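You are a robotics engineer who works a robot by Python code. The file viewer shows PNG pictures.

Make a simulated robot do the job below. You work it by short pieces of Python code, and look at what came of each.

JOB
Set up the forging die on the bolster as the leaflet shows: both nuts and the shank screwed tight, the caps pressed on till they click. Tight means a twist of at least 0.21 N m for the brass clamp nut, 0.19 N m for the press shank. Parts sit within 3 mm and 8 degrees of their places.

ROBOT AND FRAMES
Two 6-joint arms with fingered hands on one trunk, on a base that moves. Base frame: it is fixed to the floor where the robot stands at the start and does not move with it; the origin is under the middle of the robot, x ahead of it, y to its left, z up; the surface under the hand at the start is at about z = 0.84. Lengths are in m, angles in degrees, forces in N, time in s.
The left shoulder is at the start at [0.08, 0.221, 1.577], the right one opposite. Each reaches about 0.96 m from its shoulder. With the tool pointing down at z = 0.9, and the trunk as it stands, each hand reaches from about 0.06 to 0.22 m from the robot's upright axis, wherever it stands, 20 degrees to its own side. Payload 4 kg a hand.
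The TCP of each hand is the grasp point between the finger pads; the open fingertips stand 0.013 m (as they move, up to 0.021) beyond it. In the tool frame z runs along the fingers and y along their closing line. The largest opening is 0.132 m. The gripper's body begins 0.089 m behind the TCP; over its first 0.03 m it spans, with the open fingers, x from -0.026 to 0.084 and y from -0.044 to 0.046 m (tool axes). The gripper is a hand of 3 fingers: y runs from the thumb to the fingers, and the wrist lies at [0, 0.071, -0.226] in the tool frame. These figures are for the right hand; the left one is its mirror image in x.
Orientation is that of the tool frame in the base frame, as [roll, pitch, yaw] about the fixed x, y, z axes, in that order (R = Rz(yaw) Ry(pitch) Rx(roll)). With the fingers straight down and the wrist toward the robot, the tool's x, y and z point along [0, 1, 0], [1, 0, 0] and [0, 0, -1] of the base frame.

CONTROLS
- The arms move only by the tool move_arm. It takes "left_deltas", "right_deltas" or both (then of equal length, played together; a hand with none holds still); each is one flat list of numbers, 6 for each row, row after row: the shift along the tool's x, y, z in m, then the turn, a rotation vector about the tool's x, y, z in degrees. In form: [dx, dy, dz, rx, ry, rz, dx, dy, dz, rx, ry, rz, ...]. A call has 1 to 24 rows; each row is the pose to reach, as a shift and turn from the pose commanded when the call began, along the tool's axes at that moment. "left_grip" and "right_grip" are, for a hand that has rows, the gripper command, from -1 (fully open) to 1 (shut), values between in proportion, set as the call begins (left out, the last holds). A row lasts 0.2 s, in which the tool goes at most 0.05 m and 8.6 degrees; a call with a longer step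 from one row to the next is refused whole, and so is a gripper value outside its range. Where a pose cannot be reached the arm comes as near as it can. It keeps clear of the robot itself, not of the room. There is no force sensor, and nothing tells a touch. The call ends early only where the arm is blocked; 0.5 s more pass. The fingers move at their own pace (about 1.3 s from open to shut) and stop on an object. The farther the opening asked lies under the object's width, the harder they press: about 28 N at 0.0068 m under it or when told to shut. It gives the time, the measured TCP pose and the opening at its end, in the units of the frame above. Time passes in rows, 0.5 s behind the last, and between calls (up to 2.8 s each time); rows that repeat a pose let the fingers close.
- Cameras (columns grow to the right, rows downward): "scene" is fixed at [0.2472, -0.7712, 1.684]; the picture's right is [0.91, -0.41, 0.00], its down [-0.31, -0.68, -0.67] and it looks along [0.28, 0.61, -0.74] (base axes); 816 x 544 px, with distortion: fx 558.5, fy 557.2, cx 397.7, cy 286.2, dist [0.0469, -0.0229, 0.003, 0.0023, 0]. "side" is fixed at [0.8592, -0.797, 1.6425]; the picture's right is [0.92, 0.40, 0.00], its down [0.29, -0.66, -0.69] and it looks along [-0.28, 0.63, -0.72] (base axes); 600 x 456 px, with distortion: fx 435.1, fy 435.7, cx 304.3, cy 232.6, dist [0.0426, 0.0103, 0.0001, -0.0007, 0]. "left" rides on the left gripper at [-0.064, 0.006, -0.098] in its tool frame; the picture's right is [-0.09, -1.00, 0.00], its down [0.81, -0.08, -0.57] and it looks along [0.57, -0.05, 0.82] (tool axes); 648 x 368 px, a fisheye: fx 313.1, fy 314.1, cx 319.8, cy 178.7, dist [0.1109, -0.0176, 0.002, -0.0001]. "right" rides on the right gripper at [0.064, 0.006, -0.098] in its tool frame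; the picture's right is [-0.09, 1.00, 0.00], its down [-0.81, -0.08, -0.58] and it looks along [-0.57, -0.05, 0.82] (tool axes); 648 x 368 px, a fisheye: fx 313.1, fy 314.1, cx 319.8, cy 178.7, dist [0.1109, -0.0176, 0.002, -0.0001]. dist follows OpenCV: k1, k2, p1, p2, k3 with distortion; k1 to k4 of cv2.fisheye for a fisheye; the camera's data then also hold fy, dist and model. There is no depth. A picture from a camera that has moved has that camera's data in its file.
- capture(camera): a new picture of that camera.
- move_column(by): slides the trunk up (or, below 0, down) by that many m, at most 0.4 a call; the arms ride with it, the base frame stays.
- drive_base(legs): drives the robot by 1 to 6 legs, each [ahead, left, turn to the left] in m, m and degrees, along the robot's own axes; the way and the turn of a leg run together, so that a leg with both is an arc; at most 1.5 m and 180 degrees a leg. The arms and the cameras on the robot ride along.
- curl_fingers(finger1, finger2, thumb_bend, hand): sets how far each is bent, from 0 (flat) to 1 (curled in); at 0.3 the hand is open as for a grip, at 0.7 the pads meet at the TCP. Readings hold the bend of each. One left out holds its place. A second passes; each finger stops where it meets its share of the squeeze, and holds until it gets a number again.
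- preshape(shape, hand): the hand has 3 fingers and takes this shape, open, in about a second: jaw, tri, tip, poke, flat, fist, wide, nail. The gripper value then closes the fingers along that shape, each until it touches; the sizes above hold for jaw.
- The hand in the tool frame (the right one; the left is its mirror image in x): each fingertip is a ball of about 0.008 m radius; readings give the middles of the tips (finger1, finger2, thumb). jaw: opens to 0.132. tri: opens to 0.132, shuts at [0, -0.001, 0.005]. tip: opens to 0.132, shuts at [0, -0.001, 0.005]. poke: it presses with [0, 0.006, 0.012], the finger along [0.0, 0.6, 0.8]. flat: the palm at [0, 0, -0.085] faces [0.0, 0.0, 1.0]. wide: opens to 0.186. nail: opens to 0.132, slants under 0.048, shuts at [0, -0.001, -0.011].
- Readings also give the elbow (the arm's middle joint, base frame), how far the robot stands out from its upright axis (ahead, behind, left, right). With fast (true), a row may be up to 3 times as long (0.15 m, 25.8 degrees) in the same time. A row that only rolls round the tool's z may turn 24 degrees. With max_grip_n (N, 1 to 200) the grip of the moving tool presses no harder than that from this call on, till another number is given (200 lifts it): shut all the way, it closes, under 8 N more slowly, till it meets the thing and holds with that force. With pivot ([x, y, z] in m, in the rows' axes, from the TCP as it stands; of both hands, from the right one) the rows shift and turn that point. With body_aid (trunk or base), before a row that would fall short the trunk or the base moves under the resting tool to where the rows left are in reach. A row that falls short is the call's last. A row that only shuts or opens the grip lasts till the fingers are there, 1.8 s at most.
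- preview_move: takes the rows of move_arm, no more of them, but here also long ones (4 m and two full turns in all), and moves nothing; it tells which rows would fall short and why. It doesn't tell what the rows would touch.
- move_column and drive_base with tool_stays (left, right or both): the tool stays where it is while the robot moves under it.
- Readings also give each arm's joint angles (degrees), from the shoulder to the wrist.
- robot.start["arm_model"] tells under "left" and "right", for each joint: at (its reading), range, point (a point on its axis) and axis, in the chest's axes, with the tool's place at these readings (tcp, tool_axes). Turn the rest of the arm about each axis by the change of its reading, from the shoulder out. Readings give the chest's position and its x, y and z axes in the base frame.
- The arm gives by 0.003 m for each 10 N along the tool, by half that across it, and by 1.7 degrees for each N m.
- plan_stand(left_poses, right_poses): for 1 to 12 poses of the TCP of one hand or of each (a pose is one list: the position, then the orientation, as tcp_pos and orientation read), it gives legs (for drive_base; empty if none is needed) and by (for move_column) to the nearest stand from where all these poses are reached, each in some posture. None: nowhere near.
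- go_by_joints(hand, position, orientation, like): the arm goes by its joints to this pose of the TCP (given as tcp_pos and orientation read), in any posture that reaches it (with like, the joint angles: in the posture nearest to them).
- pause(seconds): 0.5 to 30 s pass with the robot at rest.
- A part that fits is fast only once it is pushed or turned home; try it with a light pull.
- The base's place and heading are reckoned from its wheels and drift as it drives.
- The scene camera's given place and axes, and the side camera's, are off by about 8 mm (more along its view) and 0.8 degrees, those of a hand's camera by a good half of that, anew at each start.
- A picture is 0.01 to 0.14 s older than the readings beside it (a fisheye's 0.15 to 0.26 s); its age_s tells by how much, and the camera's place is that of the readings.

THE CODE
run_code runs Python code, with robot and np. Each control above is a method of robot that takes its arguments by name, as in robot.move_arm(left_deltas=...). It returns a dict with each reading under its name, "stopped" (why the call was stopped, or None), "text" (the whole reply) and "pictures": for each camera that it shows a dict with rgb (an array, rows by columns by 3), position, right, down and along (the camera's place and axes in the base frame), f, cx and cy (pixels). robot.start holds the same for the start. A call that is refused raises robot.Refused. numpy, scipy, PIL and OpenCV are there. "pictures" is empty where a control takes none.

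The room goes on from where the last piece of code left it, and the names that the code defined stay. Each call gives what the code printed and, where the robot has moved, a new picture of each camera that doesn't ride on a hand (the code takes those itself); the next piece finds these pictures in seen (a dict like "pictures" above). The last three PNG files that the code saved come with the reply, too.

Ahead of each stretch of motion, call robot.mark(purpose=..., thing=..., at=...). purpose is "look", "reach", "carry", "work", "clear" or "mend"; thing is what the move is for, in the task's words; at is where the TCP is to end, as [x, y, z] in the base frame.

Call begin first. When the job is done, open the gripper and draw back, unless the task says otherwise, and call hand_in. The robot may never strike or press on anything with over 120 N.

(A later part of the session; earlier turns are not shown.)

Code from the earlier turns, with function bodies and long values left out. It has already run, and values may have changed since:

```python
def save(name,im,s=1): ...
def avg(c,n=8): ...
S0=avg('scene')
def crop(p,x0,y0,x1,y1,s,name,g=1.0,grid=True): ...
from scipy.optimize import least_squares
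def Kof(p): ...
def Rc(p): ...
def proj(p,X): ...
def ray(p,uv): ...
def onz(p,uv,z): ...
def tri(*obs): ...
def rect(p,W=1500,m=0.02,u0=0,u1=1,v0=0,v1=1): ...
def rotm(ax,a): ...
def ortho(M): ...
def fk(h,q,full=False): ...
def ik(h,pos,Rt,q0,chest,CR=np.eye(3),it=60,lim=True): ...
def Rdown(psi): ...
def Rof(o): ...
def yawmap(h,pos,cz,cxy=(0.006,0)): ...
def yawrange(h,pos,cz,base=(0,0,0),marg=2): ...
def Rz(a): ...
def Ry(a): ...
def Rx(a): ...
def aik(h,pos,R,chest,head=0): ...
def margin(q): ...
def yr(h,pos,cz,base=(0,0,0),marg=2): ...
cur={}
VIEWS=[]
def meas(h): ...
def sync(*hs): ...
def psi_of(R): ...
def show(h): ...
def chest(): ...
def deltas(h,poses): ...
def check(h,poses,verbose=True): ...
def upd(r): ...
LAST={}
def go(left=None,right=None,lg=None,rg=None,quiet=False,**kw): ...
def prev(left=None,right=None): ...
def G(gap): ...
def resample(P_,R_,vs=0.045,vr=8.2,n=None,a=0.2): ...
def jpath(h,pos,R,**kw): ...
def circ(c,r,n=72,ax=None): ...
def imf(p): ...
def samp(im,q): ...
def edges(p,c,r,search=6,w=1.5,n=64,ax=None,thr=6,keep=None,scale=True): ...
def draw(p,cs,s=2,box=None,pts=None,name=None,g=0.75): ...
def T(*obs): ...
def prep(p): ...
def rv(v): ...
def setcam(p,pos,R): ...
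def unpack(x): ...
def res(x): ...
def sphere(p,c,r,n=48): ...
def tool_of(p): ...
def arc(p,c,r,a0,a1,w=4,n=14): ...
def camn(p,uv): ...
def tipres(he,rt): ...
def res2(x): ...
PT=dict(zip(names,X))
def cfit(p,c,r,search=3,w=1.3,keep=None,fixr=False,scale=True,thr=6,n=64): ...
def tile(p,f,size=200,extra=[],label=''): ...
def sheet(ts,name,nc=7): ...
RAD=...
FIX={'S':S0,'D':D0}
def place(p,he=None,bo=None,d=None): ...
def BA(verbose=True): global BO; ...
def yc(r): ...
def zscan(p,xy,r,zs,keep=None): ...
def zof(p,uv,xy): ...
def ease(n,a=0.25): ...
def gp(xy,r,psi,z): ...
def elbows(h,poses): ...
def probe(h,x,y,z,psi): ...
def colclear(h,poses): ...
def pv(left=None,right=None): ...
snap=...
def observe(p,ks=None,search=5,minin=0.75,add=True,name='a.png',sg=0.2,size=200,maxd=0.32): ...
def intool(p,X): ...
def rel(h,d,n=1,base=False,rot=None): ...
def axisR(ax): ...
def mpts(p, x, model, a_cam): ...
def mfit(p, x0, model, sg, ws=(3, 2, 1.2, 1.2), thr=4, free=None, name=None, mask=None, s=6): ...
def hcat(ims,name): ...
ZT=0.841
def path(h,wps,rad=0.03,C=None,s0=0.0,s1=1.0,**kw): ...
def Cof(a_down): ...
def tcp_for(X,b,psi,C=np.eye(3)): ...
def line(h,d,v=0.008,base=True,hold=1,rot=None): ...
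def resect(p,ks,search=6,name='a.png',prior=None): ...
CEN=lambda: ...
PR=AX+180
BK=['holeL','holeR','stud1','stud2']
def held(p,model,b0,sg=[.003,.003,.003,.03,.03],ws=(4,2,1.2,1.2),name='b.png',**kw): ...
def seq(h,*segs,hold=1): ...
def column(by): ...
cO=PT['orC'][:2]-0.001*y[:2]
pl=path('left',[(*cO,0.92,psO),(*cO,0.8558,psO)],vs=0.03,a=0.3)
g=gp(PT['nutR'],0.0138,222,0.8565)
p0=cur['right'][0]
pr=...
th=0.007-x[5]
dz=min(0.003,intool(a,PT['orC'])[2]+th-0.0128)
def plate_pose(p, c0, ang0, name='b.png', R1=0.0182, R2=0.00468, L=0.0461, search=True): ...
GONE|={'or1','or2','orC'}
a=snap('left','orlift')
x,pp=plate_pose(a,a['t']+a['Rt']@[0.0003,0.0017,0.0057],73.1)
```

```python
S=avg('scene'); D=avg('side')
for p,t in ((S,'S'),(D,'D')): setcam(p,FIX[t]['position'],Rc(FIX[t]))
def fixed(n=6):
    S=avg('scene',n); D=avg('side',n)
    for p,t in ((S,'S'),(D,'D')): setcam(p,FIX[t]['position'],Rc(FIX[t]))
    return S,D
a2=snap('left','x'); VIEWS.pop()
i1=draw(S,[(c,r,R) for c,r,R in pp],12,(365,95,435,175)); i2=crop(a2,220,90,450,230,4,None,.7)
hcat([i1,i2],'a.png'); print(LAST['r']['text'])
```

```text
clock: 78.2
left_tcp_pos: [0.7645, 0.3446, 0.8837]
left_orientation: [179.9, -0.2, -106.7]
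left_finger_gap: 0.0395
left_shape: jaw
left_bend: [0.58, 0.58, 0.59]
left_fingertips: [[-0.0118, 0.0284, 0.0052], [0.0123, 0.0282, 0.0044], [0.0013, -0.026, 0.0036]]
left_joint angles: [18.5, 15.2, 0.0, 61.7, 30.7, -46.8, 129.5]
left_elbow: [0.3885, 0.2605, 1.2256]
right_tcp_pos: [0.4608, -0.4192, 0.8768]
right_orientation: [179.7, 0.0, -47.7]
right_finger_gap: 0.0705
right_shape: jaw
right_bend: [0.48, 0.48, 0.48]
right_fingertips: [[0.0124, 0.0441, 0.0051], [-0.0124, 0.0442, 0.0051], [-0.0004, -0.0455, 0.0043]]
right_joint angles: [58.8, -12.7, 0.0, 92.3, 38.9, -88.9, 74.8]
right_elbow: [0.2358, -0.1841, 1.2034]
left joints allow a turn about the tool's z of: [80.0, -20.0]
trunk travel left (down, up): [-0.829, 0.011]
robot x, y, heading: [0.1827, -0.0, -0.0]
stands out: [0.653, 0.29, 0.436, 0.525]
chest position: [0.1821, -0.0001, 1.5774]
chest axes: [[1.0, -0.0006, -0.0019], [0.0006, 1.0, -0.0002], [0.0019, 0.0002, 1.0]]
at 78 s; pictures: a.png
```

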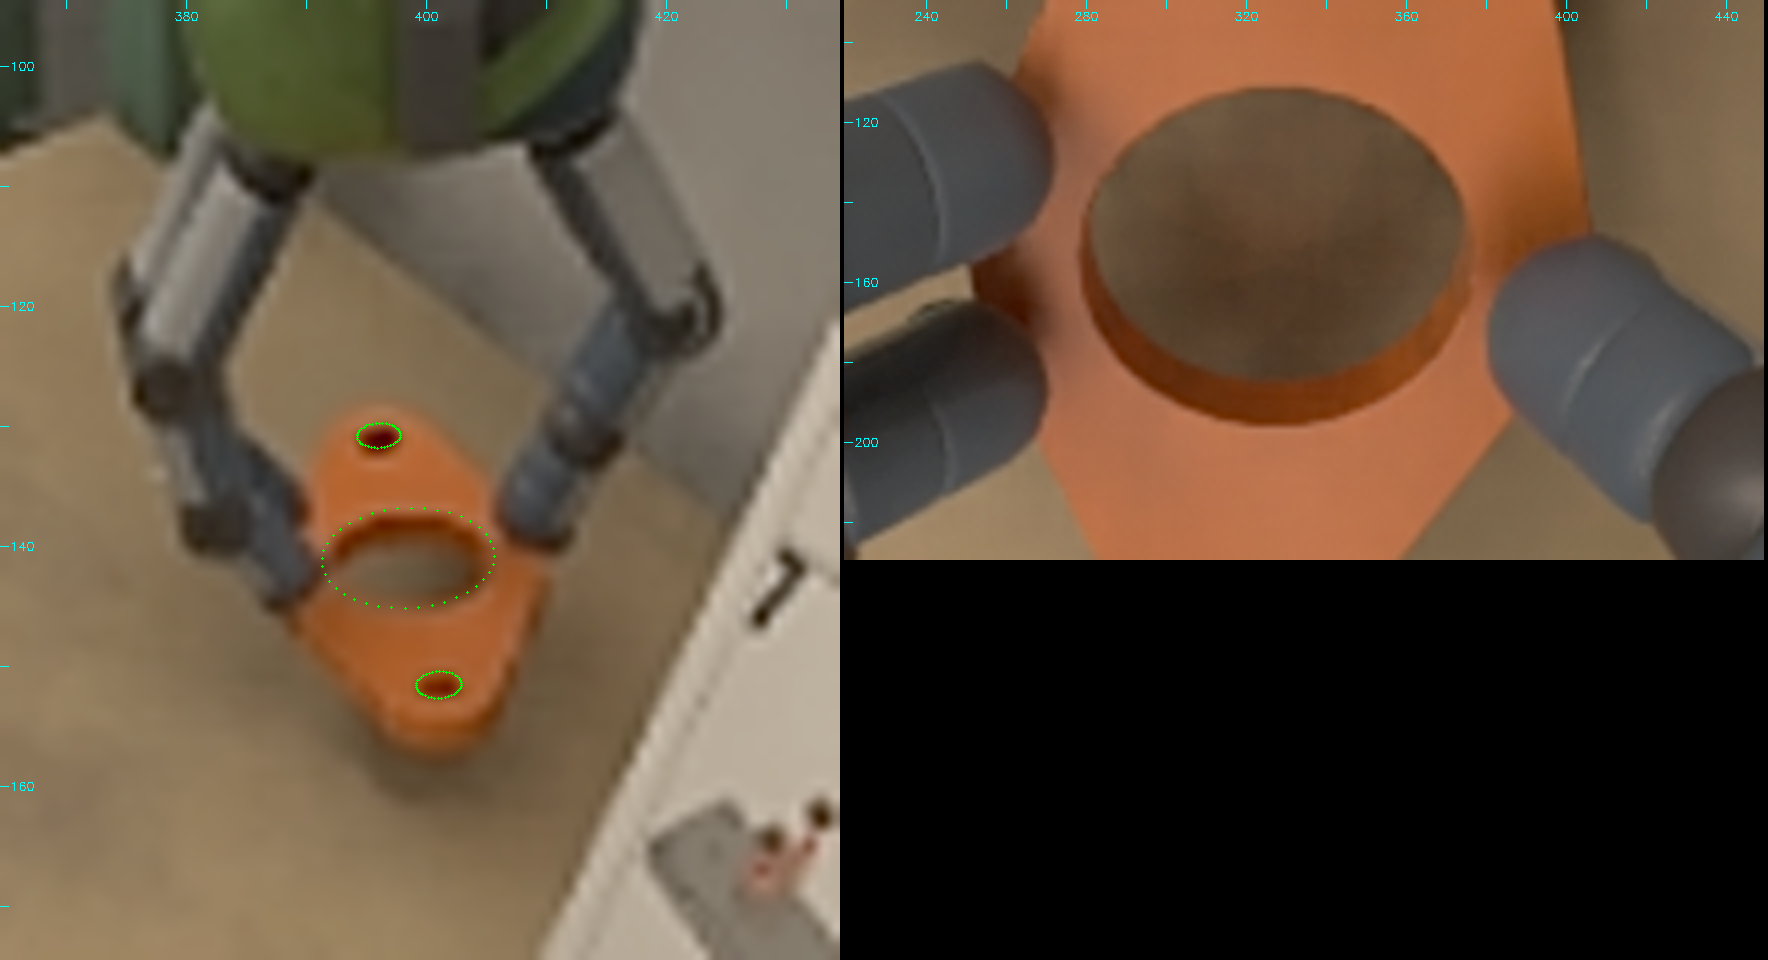

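```python
g=gp(PT['nutR'],0.0132,222,0.8565)
pr=path('right',[(g[0],g[1],0.868,222),g],vs=0.006)
robot.mark(purpose="reach",thing="brass clamp nut",at=[float(x) for x in g[:3]])
go(right=pr+[pr[-1]],rg=G(0.044))
a=snap('left','orhold'); x,pp=plate_pose(a,a['t']+a['Rt']@[0.0003,0.0006,0.0107],73.0); show('left')
b=snap('right','nutpre2'); b['sg']=[.0007,.0007,.001,.002,.002,.002]; observe(b,['nutR'],search=6,name=None); BA(2); print(intool(b,PT['nutR']),b['t']-b['cmd'][0])
draw(b,[(PT['nutR'],.004),(PT['nutR'],.0138),([*PT['nutR'][:2],ZT],.0138)],6,(220,60,420,220),name='r.png')
```

```text
right tcp [ 0.4612 -0.4183  0.8582] ori [179.7, 0.1, -47.7] psi 222.3 gap 0.0443 d_cmd [ 1.1 -0.2  1.7] q [58.9, -11.8, 0.0, 88.1, 39.0, -86.5, 72.7] tips [[0.0123, 0.0297, 0.005], [-0.0127, 0.0303, 0.0054], [0.0008, -0.0309, 0.0045]] bend [0.57, 0.57, 0.56]
plate c [0.7647 0.3435 0.8722] tilt [-0.52 -0.27] head 72.90 inl 129/136 in tool [ 0.42  0.61 11.3 ]
left tcp [0.7647 0.3445 0.8841] ori [179.9, -0.1, -106.7] psi 163.3 gap 0.0396 d_cmd [-0.8  0.4  1.2] q [18.4, 15.2, 0.0, 61.8, 30.7, -46.9, 129.5] tips [[-0.0118, 0.0284, 0.0052], [0.0123, 0.0282, 0.0044], [0.0013, -0.026, 0.0036]] bend [0.58, 0.58, 0.59]
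  nutR off [ 0.46 -0.31] dia 8.51 inl 1.00
rms 0.46979469655246103 HE [ 7.51  2.58 10.91 -0.05 -0.47  0.44] [-4.05  1.97 -1.31  0.05 -0.38  0.11] sd [0.32 0.21 0.44 0.06 0.06 0.05 0.29 0.22 0.46 0.05 0.05 0.05]
34 r nutpre [ 0.77  1.11  4.08  0.01 -0.   -0.  ] rms 0.1 []
38 r nutpre2 [-0.26  0.1   0.29  0.    0.   -0.  ] rms 0.0 []
[0.0001 0.0014 0.0035] [-0.      0.0001  0.0022]
at 80 s; pictures: scene, side, b.png, r.png
```

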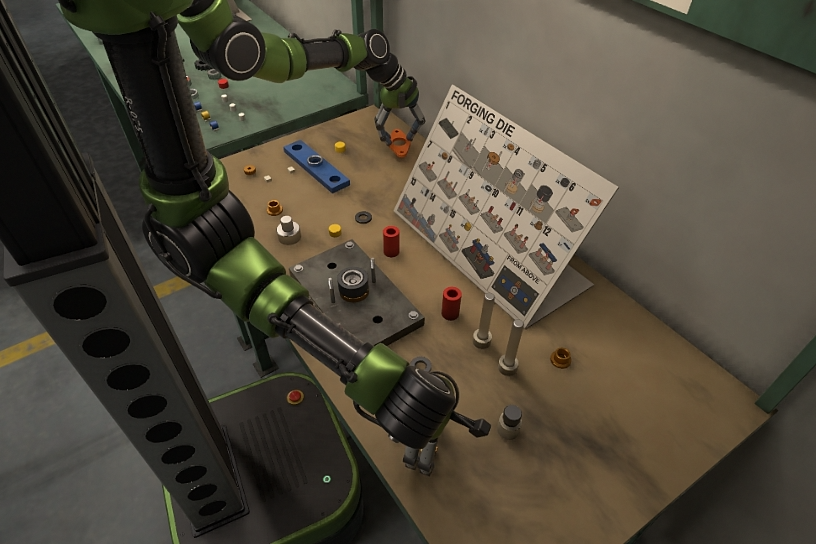

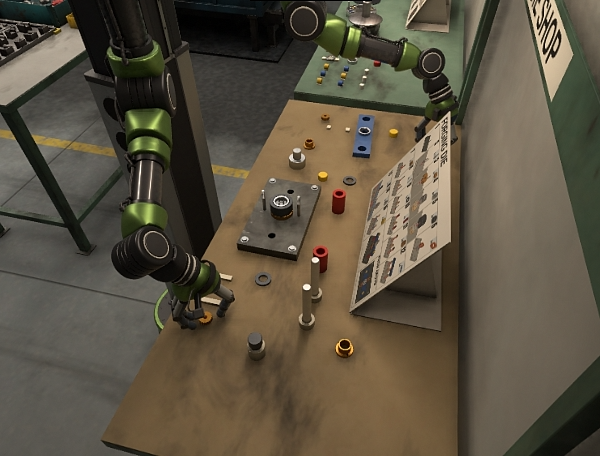

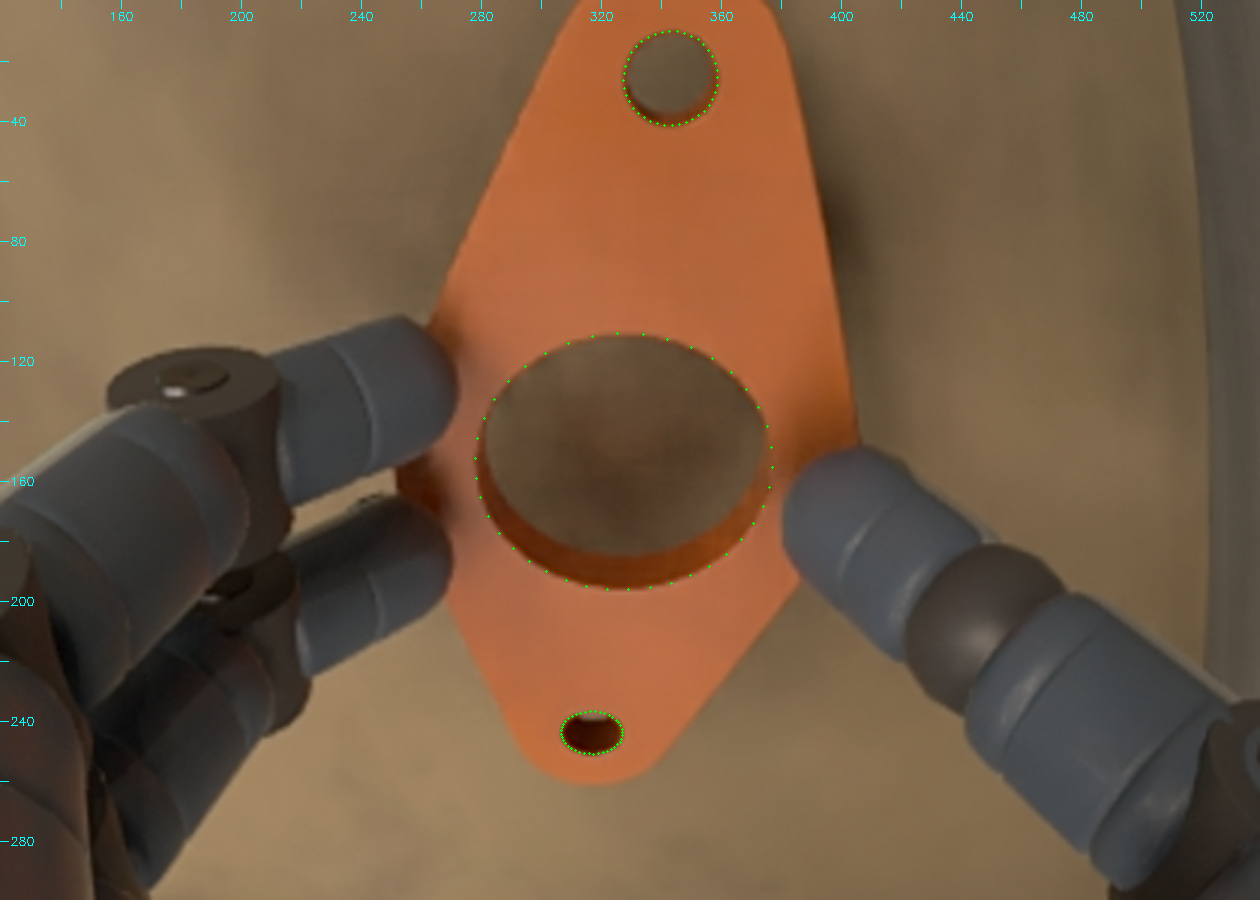

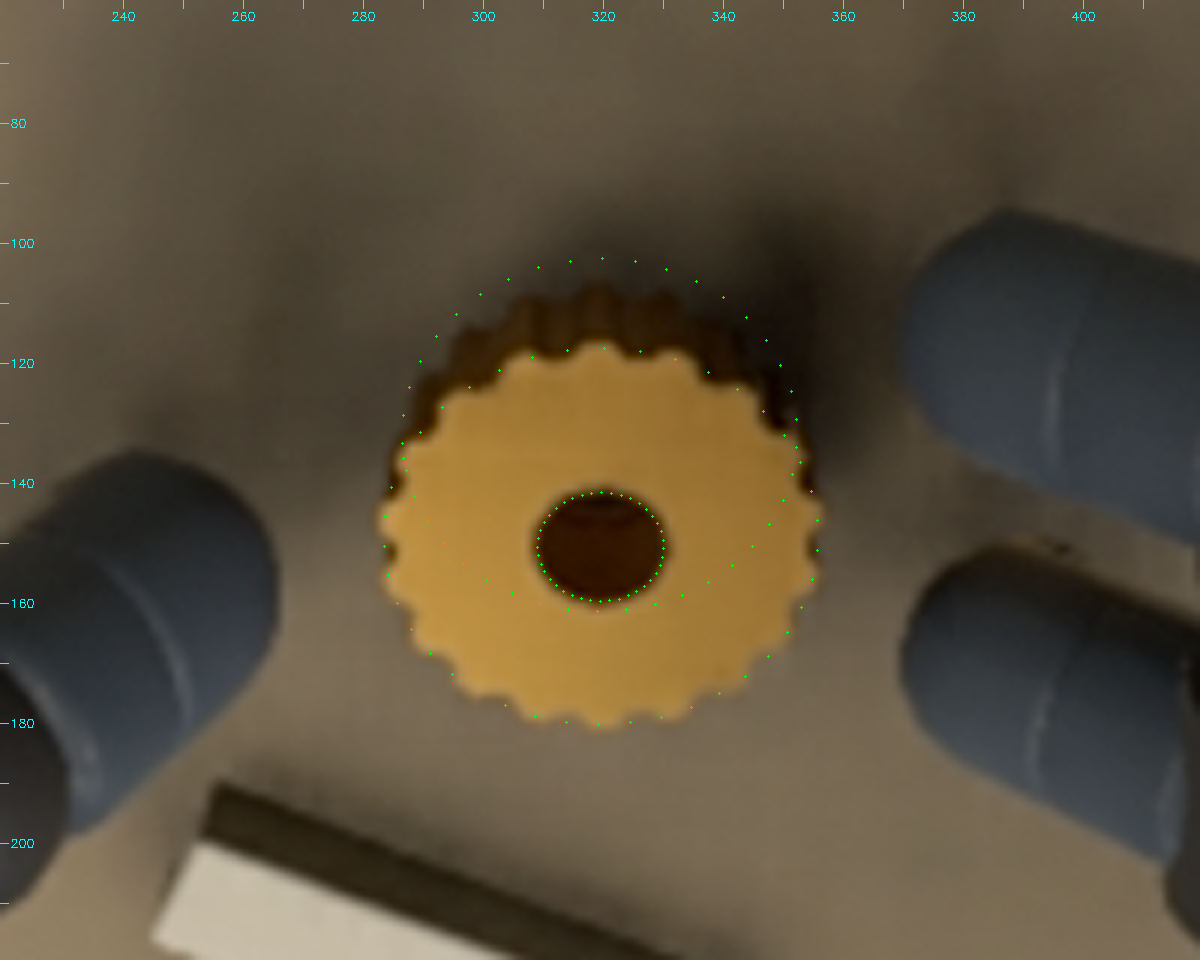

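```python
go(right=rel('right',[0,0,0.0022])*6,rg=1,max_grip_n=10)
b=snap('right','nutgrip'); GONE.add('nutR')
a=snap('left','orhold2')
for p in VIEWS[-5:]:
    if p['h']=='left':
        place(p); f=cfit(p,p['t']+p['Rt']@[0.0004,0.0006,0.011],0.0182,search=2); print(p['tag'],f['uv'],f['r'],intool(p,f['c']))
f=cfit(b,b['t']+b['Rt']@[0,0.0014,0.001],0.00425,search=4); print(f['r'],intool(b,f['c']))
draw(b,[(f['c'],f['r']),(f['c'],.0138)],6,(220,60,420,220),name='r.png')
```

```text
right tcp [ 0.4611 -0.4186  0.8556] ori [179.7, 0.0, -47.7] psi 222.3 gap 0.0224 d_cmd [ 1.  -0.5  1.3] q [58.8, -11.7, 0.0, 87.6, 39.0, -86.1, 72.4] tips [[0.0123, 0.0174, 0.0049], [-0.0123, 0.0171, 0.0043], [0.0, -0.0195, 0.0042]] bend [0.64, 0.64, 0.63]
orlift [327.6219 157.1864] 0.018042871818437126 [0.0003 0.0006 0.011 ]
orhold [327.4941 156.9531] 0.018033017336654505 [0.0002 0.0006 0.011 ]
orhold2 [327.4978 156.9376] 0.018026556845962983 [0.0002 0.0006 0.011 ]
0.004343144122048533 [-0.0012  0.0006  0.001 ]
at 81 s; pictures: scene, side, r.png
```

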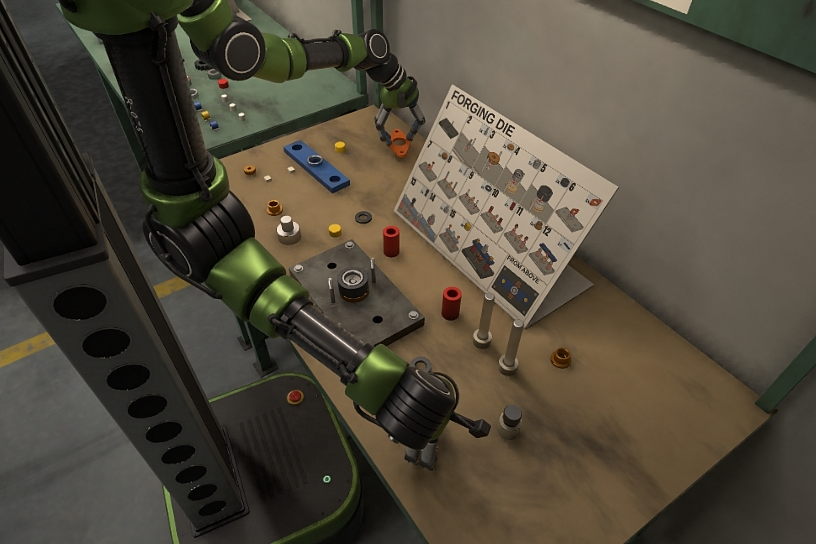

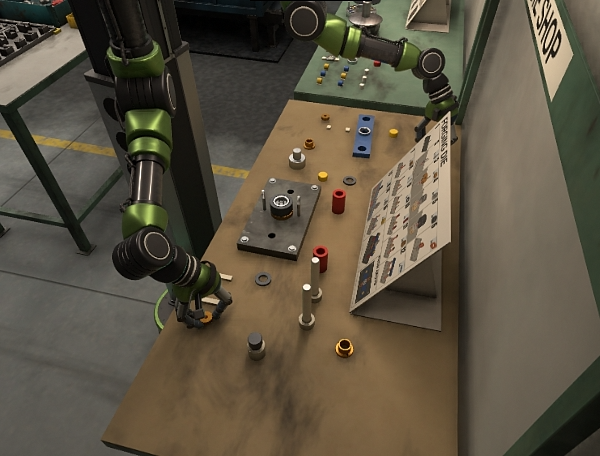

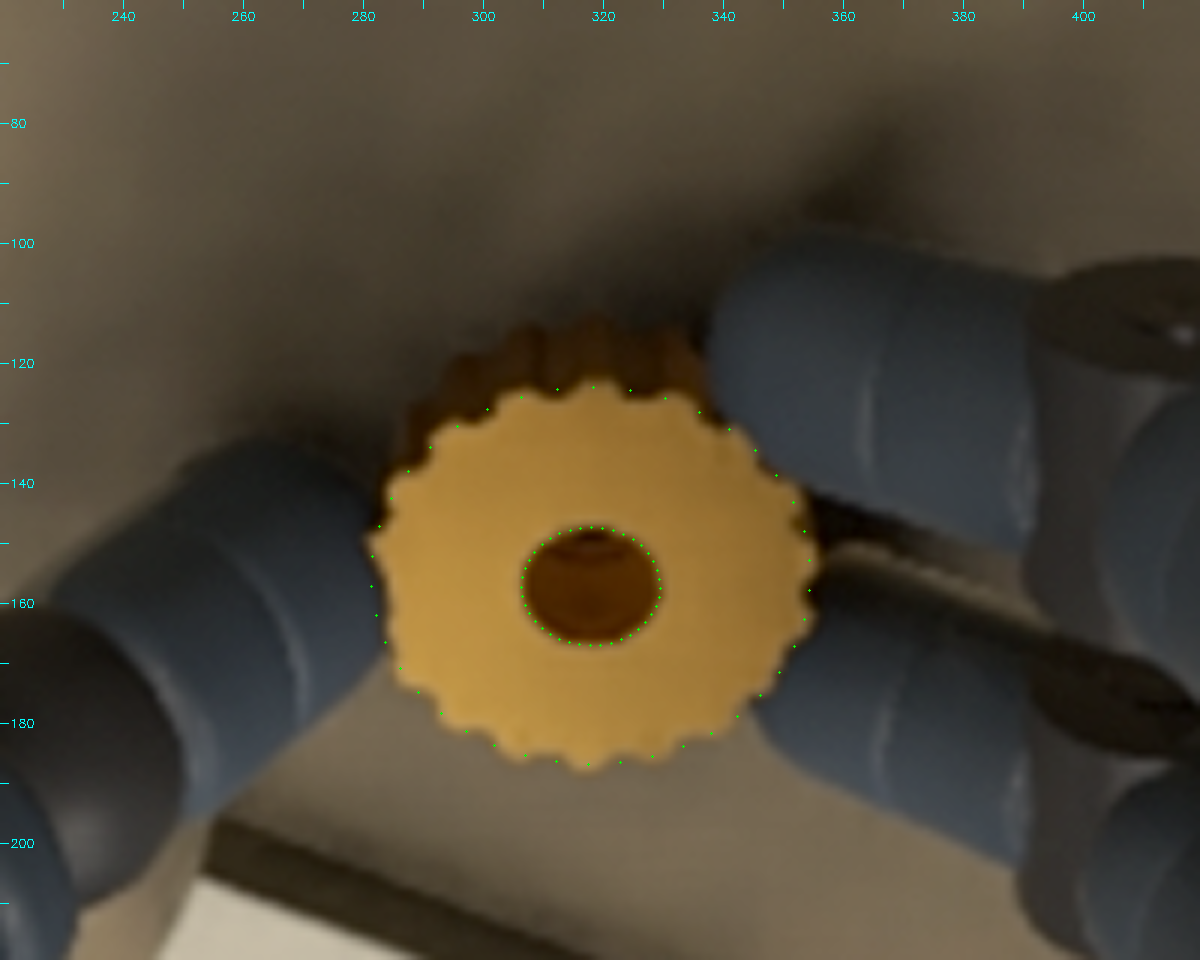

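```python
bD=np.array([0.0004,0.0006,0.019]); p0=cur['left'][0]
w=tcp_for(CEN()+[0,0,0.064+0.007],bD,99.5)
pl=path('left',[(p0[0]-0.01,p0[1],0.93,163),(0.62,0.28,0.965,140),(0.50,0.06,0.985,103),(w[0],w[1],0.985,99.5),w],rad=[0.03,0.08,0.08,0.025],vs=0.034,vr=6,a=0.25)
if pv(pl):
    robot.mark(purpose="carry",thing="clamp plate",at=[float(w[0]),float(w[1]),0.924])
    go(pl+[pl[-1]]*min(2,24-len(pl)))
    a=snap('left','orhover')
    draw(a,[(PT[k],RAD[k]) for k in BK],2,name='l.png')
    resect(a,BK+['cap1','washR'],search=6)
    x,pp=plate_pose(a,a['t']+a['Rt']@[0.0004,0.0006,0.0112],9.3); print(x[:3]-CEN())
```

```text
left rows 23 min margin 29.0 at 19 step 0.034 5.2 jump 7
   column 0.123 elbow z 1.201
every row is in reach
left tcp [ 0.4718 -0.0778  0.956 ] ori [-179.8, 0.0, -170.5] psi 99.5 gap 0.0393 d_cmd [-0.5 -0.4 -0.4] q [-48.6, -12.4, 0.0, 105.5, 23.2, -59.4, 142.3] tips [[-0.0118, 0.0284, 0.0052], [0.0123, 0.0282, 0.0044], [0.0013, -0.026, 0.0036]] bend [0.58, 0.58, 0.59]
  holeL off [-0.09  0.05] dia 18.28 inl 1.00
  holeR off [-0.32  0.85] dia 18.27 inl 1.00
  stud2 off [-0.45  0.28] dia 5.80 inl 0.78
  washR off [-0.39  0.09] dia 37.94 inl 0.89
rms 0.47071631368204875 HE [ 7.5   2.54 10.9  -0.06 -0.47  0.44] [-4.07  2.02 -1.29  0.07 -0.37  0.12] sd [0.32 0.21 0.44 0.06 0.06 0.05 0.28 0.21 0.46 0.05 0.05 0.05]
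view 41 d [ 0.46 -0.25  0.52 -0.01  0.04  0.04] true-cmd [-0.06 -0.67  0.33]
plate c [ 0.4717 -0.0778  0.9447] tilt [-0.49  0.03] head 8.98 inl 130/136 in tool [ 0.49  0.37 12.05]
[-0.0001 -0.001   0.0783]
at 87 s; pictures: scene, side, l.png, a.png, b.png
```

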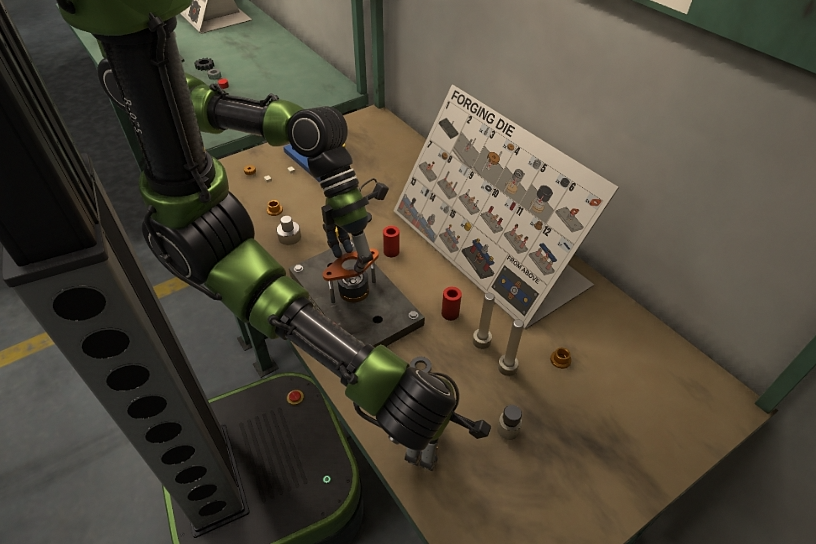

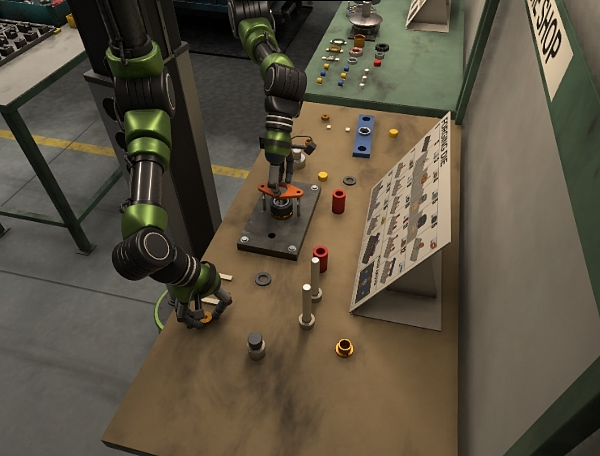

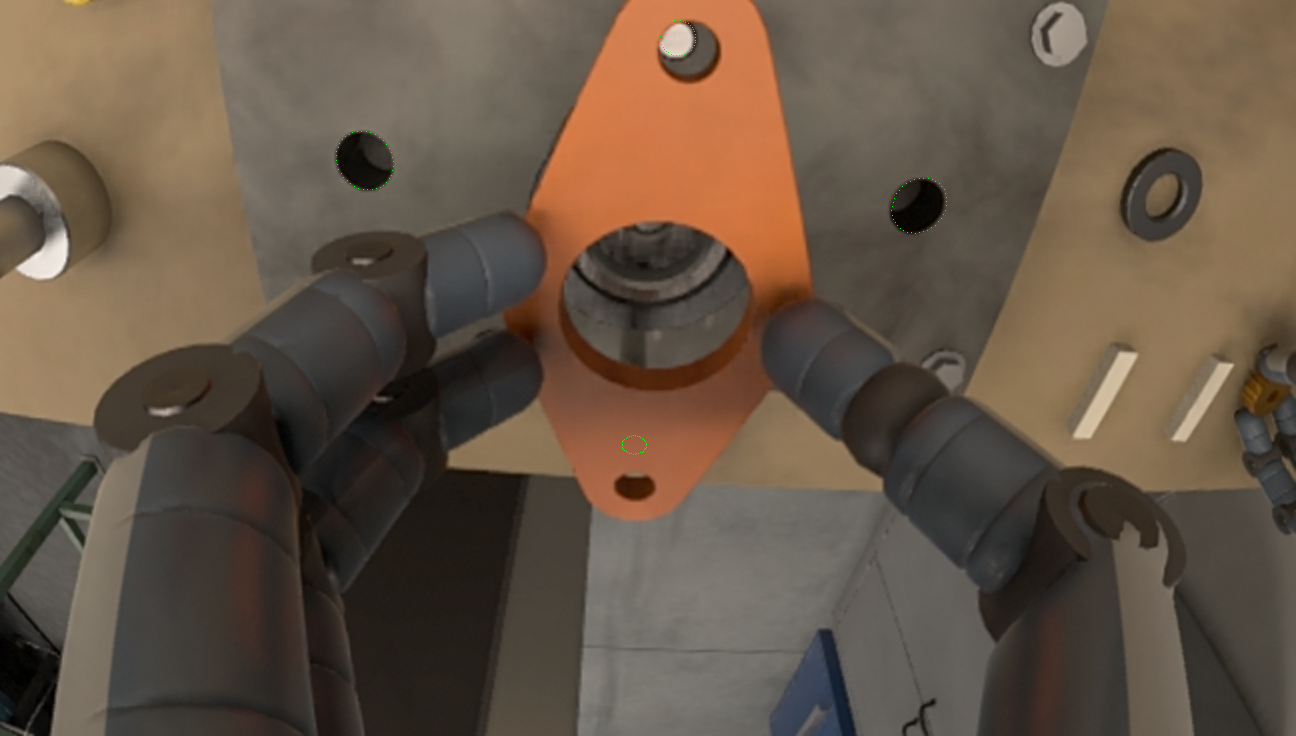

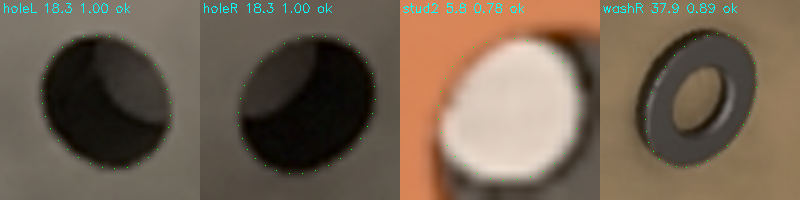

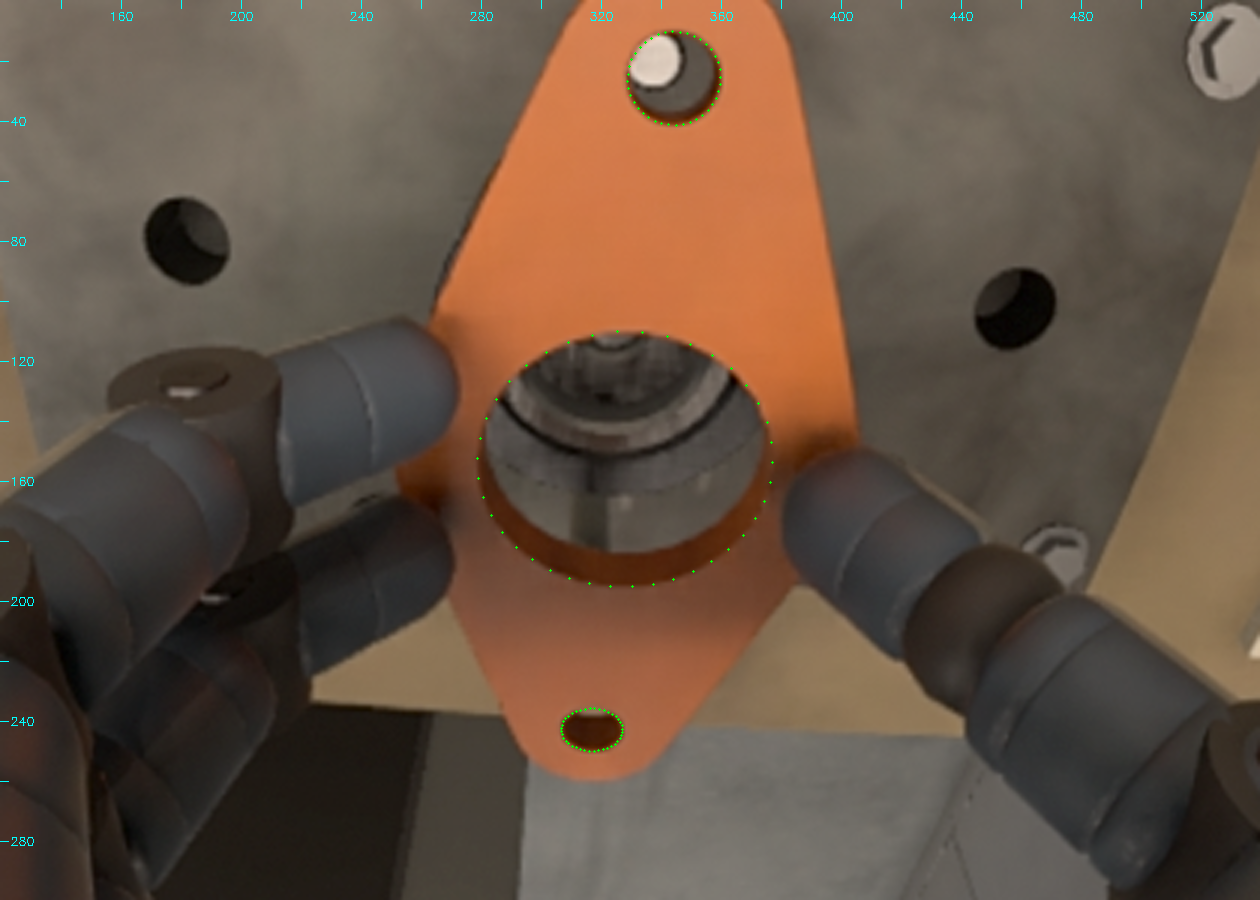

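```python
ps=line('left',[0.0001,0.0006,-0.003],v=0.002,hold=0,rot=[0,0,0.35]); c0=cur['left']; cur['left']=ps[-1]; ps+=line('left',[0,0,-0.011],v=0.004,hold=0); cur['left']=c0
go(ps)
a=snap('left','oron'); resect(a,BK+['washR'],search=4)
x,pp=plate_pose(a,a['t']+a['Rt']@[0.0004,0.0004,0.012],9.3); print(x[:3]-CEN())
```

```text
left tcp [ 0.472  -0.0767  0.9428] ori [-179.9, 0.2, -170.0] psi 100.0 gap 0.0393 d_cmd [-0.4  0.1  0.4] q [-48.7, -12.3, 0.0, 103.0, 23.5, -57.1, 141.8] tips [[-0.0118, 0.0284, 0.0052], [0.0123, 0.0282, 0.0044], [0.0013, -0.026, 0.0036]] bend [0.58, 0.58, 0.59]
  holeL off [0.35 0.11] dia 18.24 inl 1.00
  holeR off [0.15 1.1 ] dia 18.23 inl 1.00
  stud1 off [0.79 0.8 ] dia 6.06 inl 1.00
  stud2 off [-0.1   0.59] dia 6.00 inl 1.00
rms 0.46822886409273 HE [ 7.48  2.54 10.89 -0.07 -0.47  0.44] [-4.09  2.02 -1.29  0.07 -0.37  0.12] sd [0.32 0.2  0.44 0.05 0.06 0.05 0.28 0.21 0.46 0.05 0.05 0.05]
view 42 d [ 0.17 -0.49  0.92 -0.    0.05  0.01] true-cmd [-0.81  0.39  1.3 ]
plate c [ 0.4711 -0.0761  0.9317] tilt [-0.92 -0.21] head 9.49 inl 129/136 in tool [ 0.43  0.39 11.96]
[-0.0007  0.0007  0.0654]
at 88 s; pictures: scene, side, a.png, b.png
```

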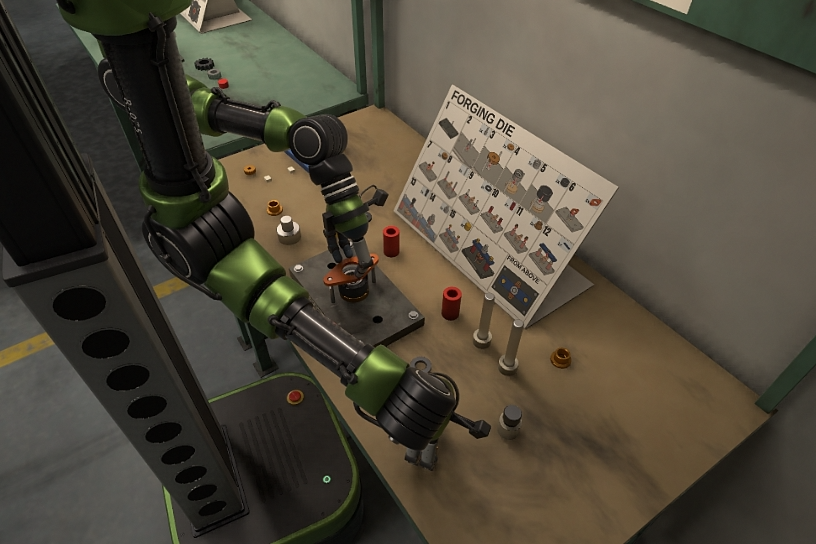

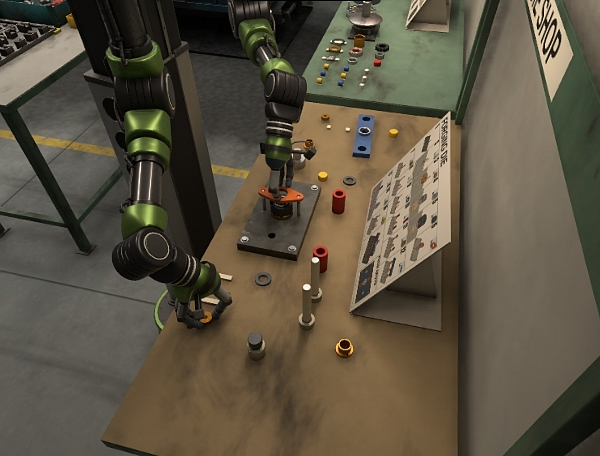

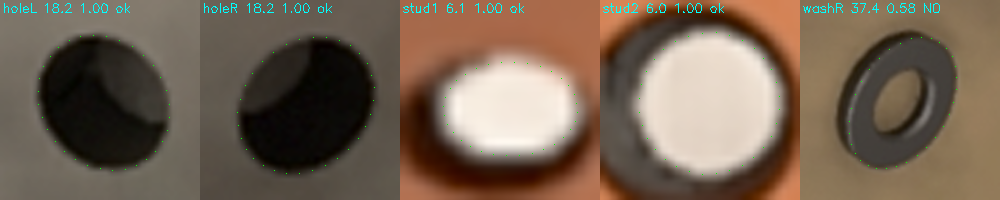

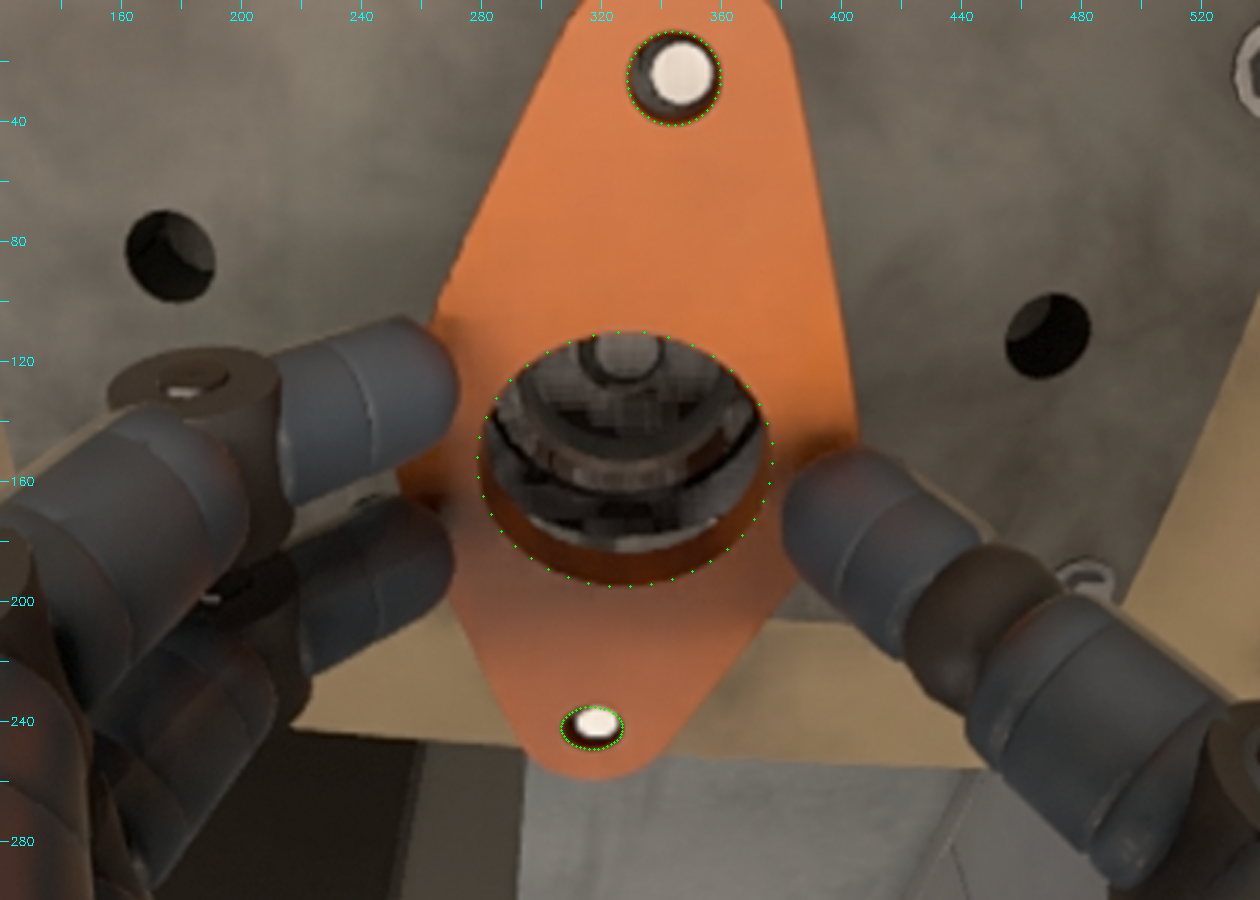

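```python
go(seq('left',([0.0004,-0.0006,-0.003],0.002),([0,0,-0.0147],0.005),hold=0))
robot.mark(purpose="clear",thing="clamp plate",at=[0.472,-0.077,0.98])
go(rel('left',[0,0,0])*2,lg=G(0.056))
a=snap('left','orrel'); resect(a,BK+['washR'],search=4)
x,pp=plate_pose(a,CEN()+[0,0,0.0467],9.3); print(x[:3]-CEN()); ORoff=x[:3]-CEN()
p0=cur['left'][0]
for psi in (110,120,130,140,150):
    q=aik('left',[*PT['nutL'][:2],0.856],Rdown(psi),*chest()); print(psi,margin(q),colclear('left',[(np.r_[PT['nutL'][:2],0.856],Rdown(psi))]),colclear('left',[(np.r_[PT['nutL'][:2],0.92],Rdown(psi))]),margin(aik('left',[*PT['nutL'][:2],0.92],Rdown(psi),*chest())))
```

```text
left tcp [ 0.4731 -0.078   0.9253] ori [180.0, 0.1, -170.0] psi 100.0 gap 0.0393 d_cmd [ 0.3 -0.6  0.6] q [-48.7, -11.8, 0.0, 99.8, 24.2, -54.7, 140.5] tips [[-0.0118, 0.0284, 0.0052], [0.0122, 0.0284, 0.0055], [0.0013, -0.026, 0.0036]] bend [0.58, 0.58, 0.59]
left tcp [ 0.4726 -0.0771  0.9251] ori [-179.9, 0.1, -170.0] psi 100.0 gap 0.0563 d_cmd [-0.2  0.3  0.4] q [-48.7, -11.8, 0.0, 99.6, 24.3, -54.4, 140.3] tips [[-0.0121, 0.0359, 0.0051], [0.0126, 0.0365, 0.0048], [-0.0003, -0.0373, 0.0043]] bend [0.53, 0.53, 0.53]
  holeL off [ 0.43 -0.1 ] dia 18.33 inl 1.00
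  holeR off [ 0.31 -0.04] dia 18.35 inl 1.00
  stud1 off [ 0.37 -0.11] dia 5.94 inl 0.97
  stud2 off [ 0.26 -0.08] dia 6.01 inl 1.00
rms 0.46611426946144524 HE [ 7.49  2.54 10.9  -0.07 -0.46  0.44] [-4.1   2.02 -1.29  0.07 -0.36  0.12] sd [0.31 0.2  0.44 0.05 0.06 0.05 0.28 0.21 0.46 0.05 0.05 0.05]
view 43 d [-0.27  0.09  0.05 -0.    0.04  0.01] true-cmd [-0.78  0.01 -0.44]
plate c [ 0.47   -0.0782  0.9109] tilt [ 1.51 -2.62] head 8.76 inl 79/109 in tool [ 2.14 -0.46 13.33]
[-0.0018 -0.0014  0.0446]
110 9.589756098907046 [0.1416] [0.1272] 0.11761733717290213
120 13.660186037272396 [0.1347] [0.1209] 4.576184801736602
130 18.317739837650336 [0.1274] [0.1143] 9.599997431247644
140 23.543067132496702 [0.12] [0.1078] 15.154476264193633
150 29.321467399834447 [0.1127] [0.1015] 21.21253642879921
at 91 s; pictures: scene, side, a.png, b.png
```

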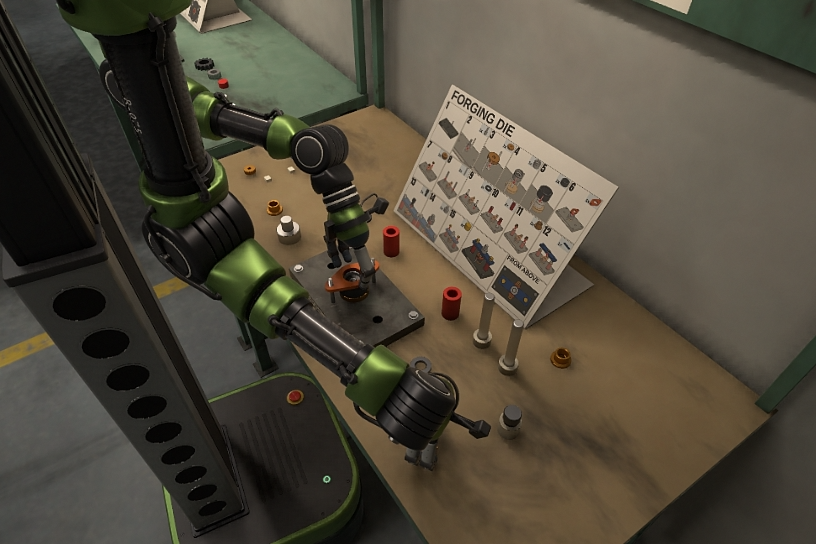

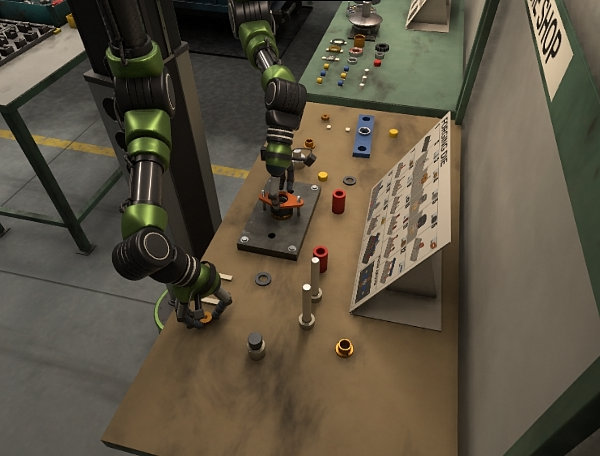

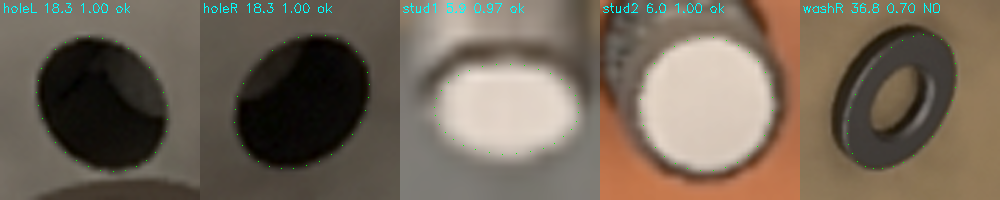

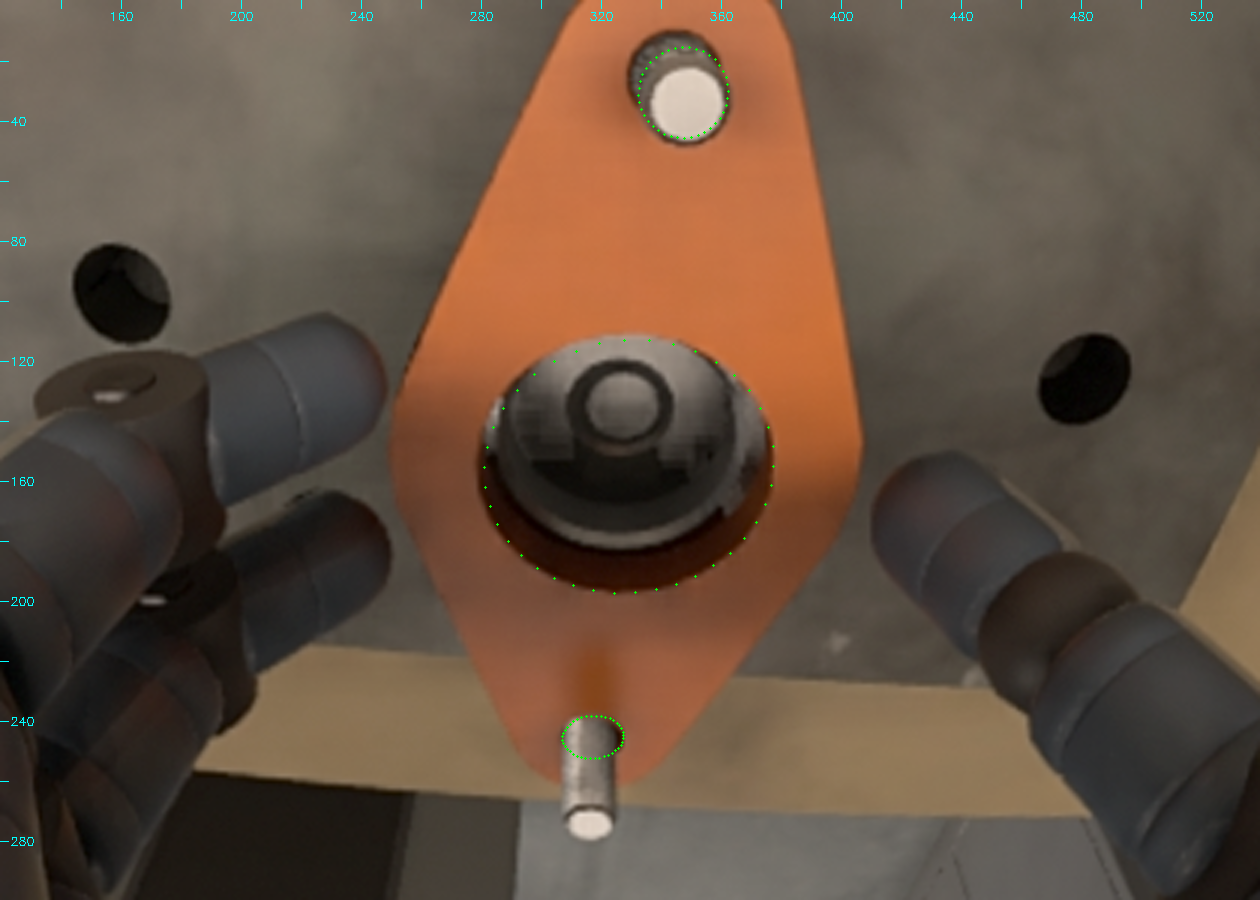

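```python
x,im=mfit(a,[*(CEN()+[0,0,.0467]),0,0],[(0,.0182,-180,175,60)],[.003,.003,.003,.003,.003],ws=(2,1.2,1.2)); ORoff=x[:3]-CEN(); print(ORoff)
for h,rng in (('right',(228,280,325)),('left',(10,60,108))):
    for k in ('stud1','stud2'):
        print(h,k,[(psi,round(margin(aik(h,[*PT[k][:2],0.935],Rdown(psi),*chest())),1),colclear(h,[(np.r_[PT[k][:2],0.935],Rdown(psi))])) for psi in rng])
g=gp(PT['nutL'],0.0132,155,0.8565); p0=cur['left'][0]
pl=path('left',[(p0[0],p0[1],0.975,100),(0.52,0.15,0.97,112),(0.48,0.36,0.94,135),(g[0],g[1],0.90,155),g],rad=[0.03,0.08,0.06,0.03],vs=0.048,a=0.2)
pv(pl); print(np.array([p for p,R in pl]))
```

```text
fit c [ 0.4715 -0.0771  0.9132] tilt deg [ 0.03 -0.03] free mm [] n 57/60 rms 0.20 sd [0.09 0.05 0.16 0.16 0.16]
[-0.0003 -0.0003  0.0469]
right stud1 [(228, np.float64(11.2), array([0.2202])), (280, np.float64(34.2), array([0.1661])), (325, np.float64(7.0), array([0.1577]))]
right stud2 [(228, np.float64(21.7), array([0.1632])), (280, np.float64(30.3), array([0.1511])), (325, np.float64(3.4), array([0.1698]))]
left stud1 [(10, np.float64(6.9), array([0.1722])), (60, np.float64(37.7), array([0.1729])), (108, np.float64(10.9), array([0.1915]))]
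left stud2 [(10, np.float64(2.3), array([0.2034])), (60, np.float64(30.1), array([0.1788])), (108, np.float64(28.6), array([0.1697]))]
left rows 16 min margin 25.2 at 10 step 0.048 8.1 jump 12
   column 0.067 elbow z 1.203
every row is in reach
[[ 0.4728 -0.0774  0.9466]
 [ 0.4767 -0.0587  0.9735]
 [ 0.4863 -0.0124  0.9736]
 [ 0.496   0.0344  0.9725]
 [ 0.5055  0.0812  0.9715]
 [ 0.5116  0.1284  0.9693]
 [ 0.5118  0.176   0.9653]
 [ 0.5061  0.223   0.9596]
 [ 0.4972  0.2695  0.9529]
 [ 0.488   0.3159  0.9461]
 [ 0.4692  0.3582  0.9354]
 [ 0.438   0.3887  0.9201]
 [ 0.4084  0.4089  0.9051]
 [ 0.3958  0.4176  0.8812]
 [ 0.3956  0.4177  0.8631]
 [ 0.3956  0.4177  0.8565]]
at 91 s; pictures: scene, side
```

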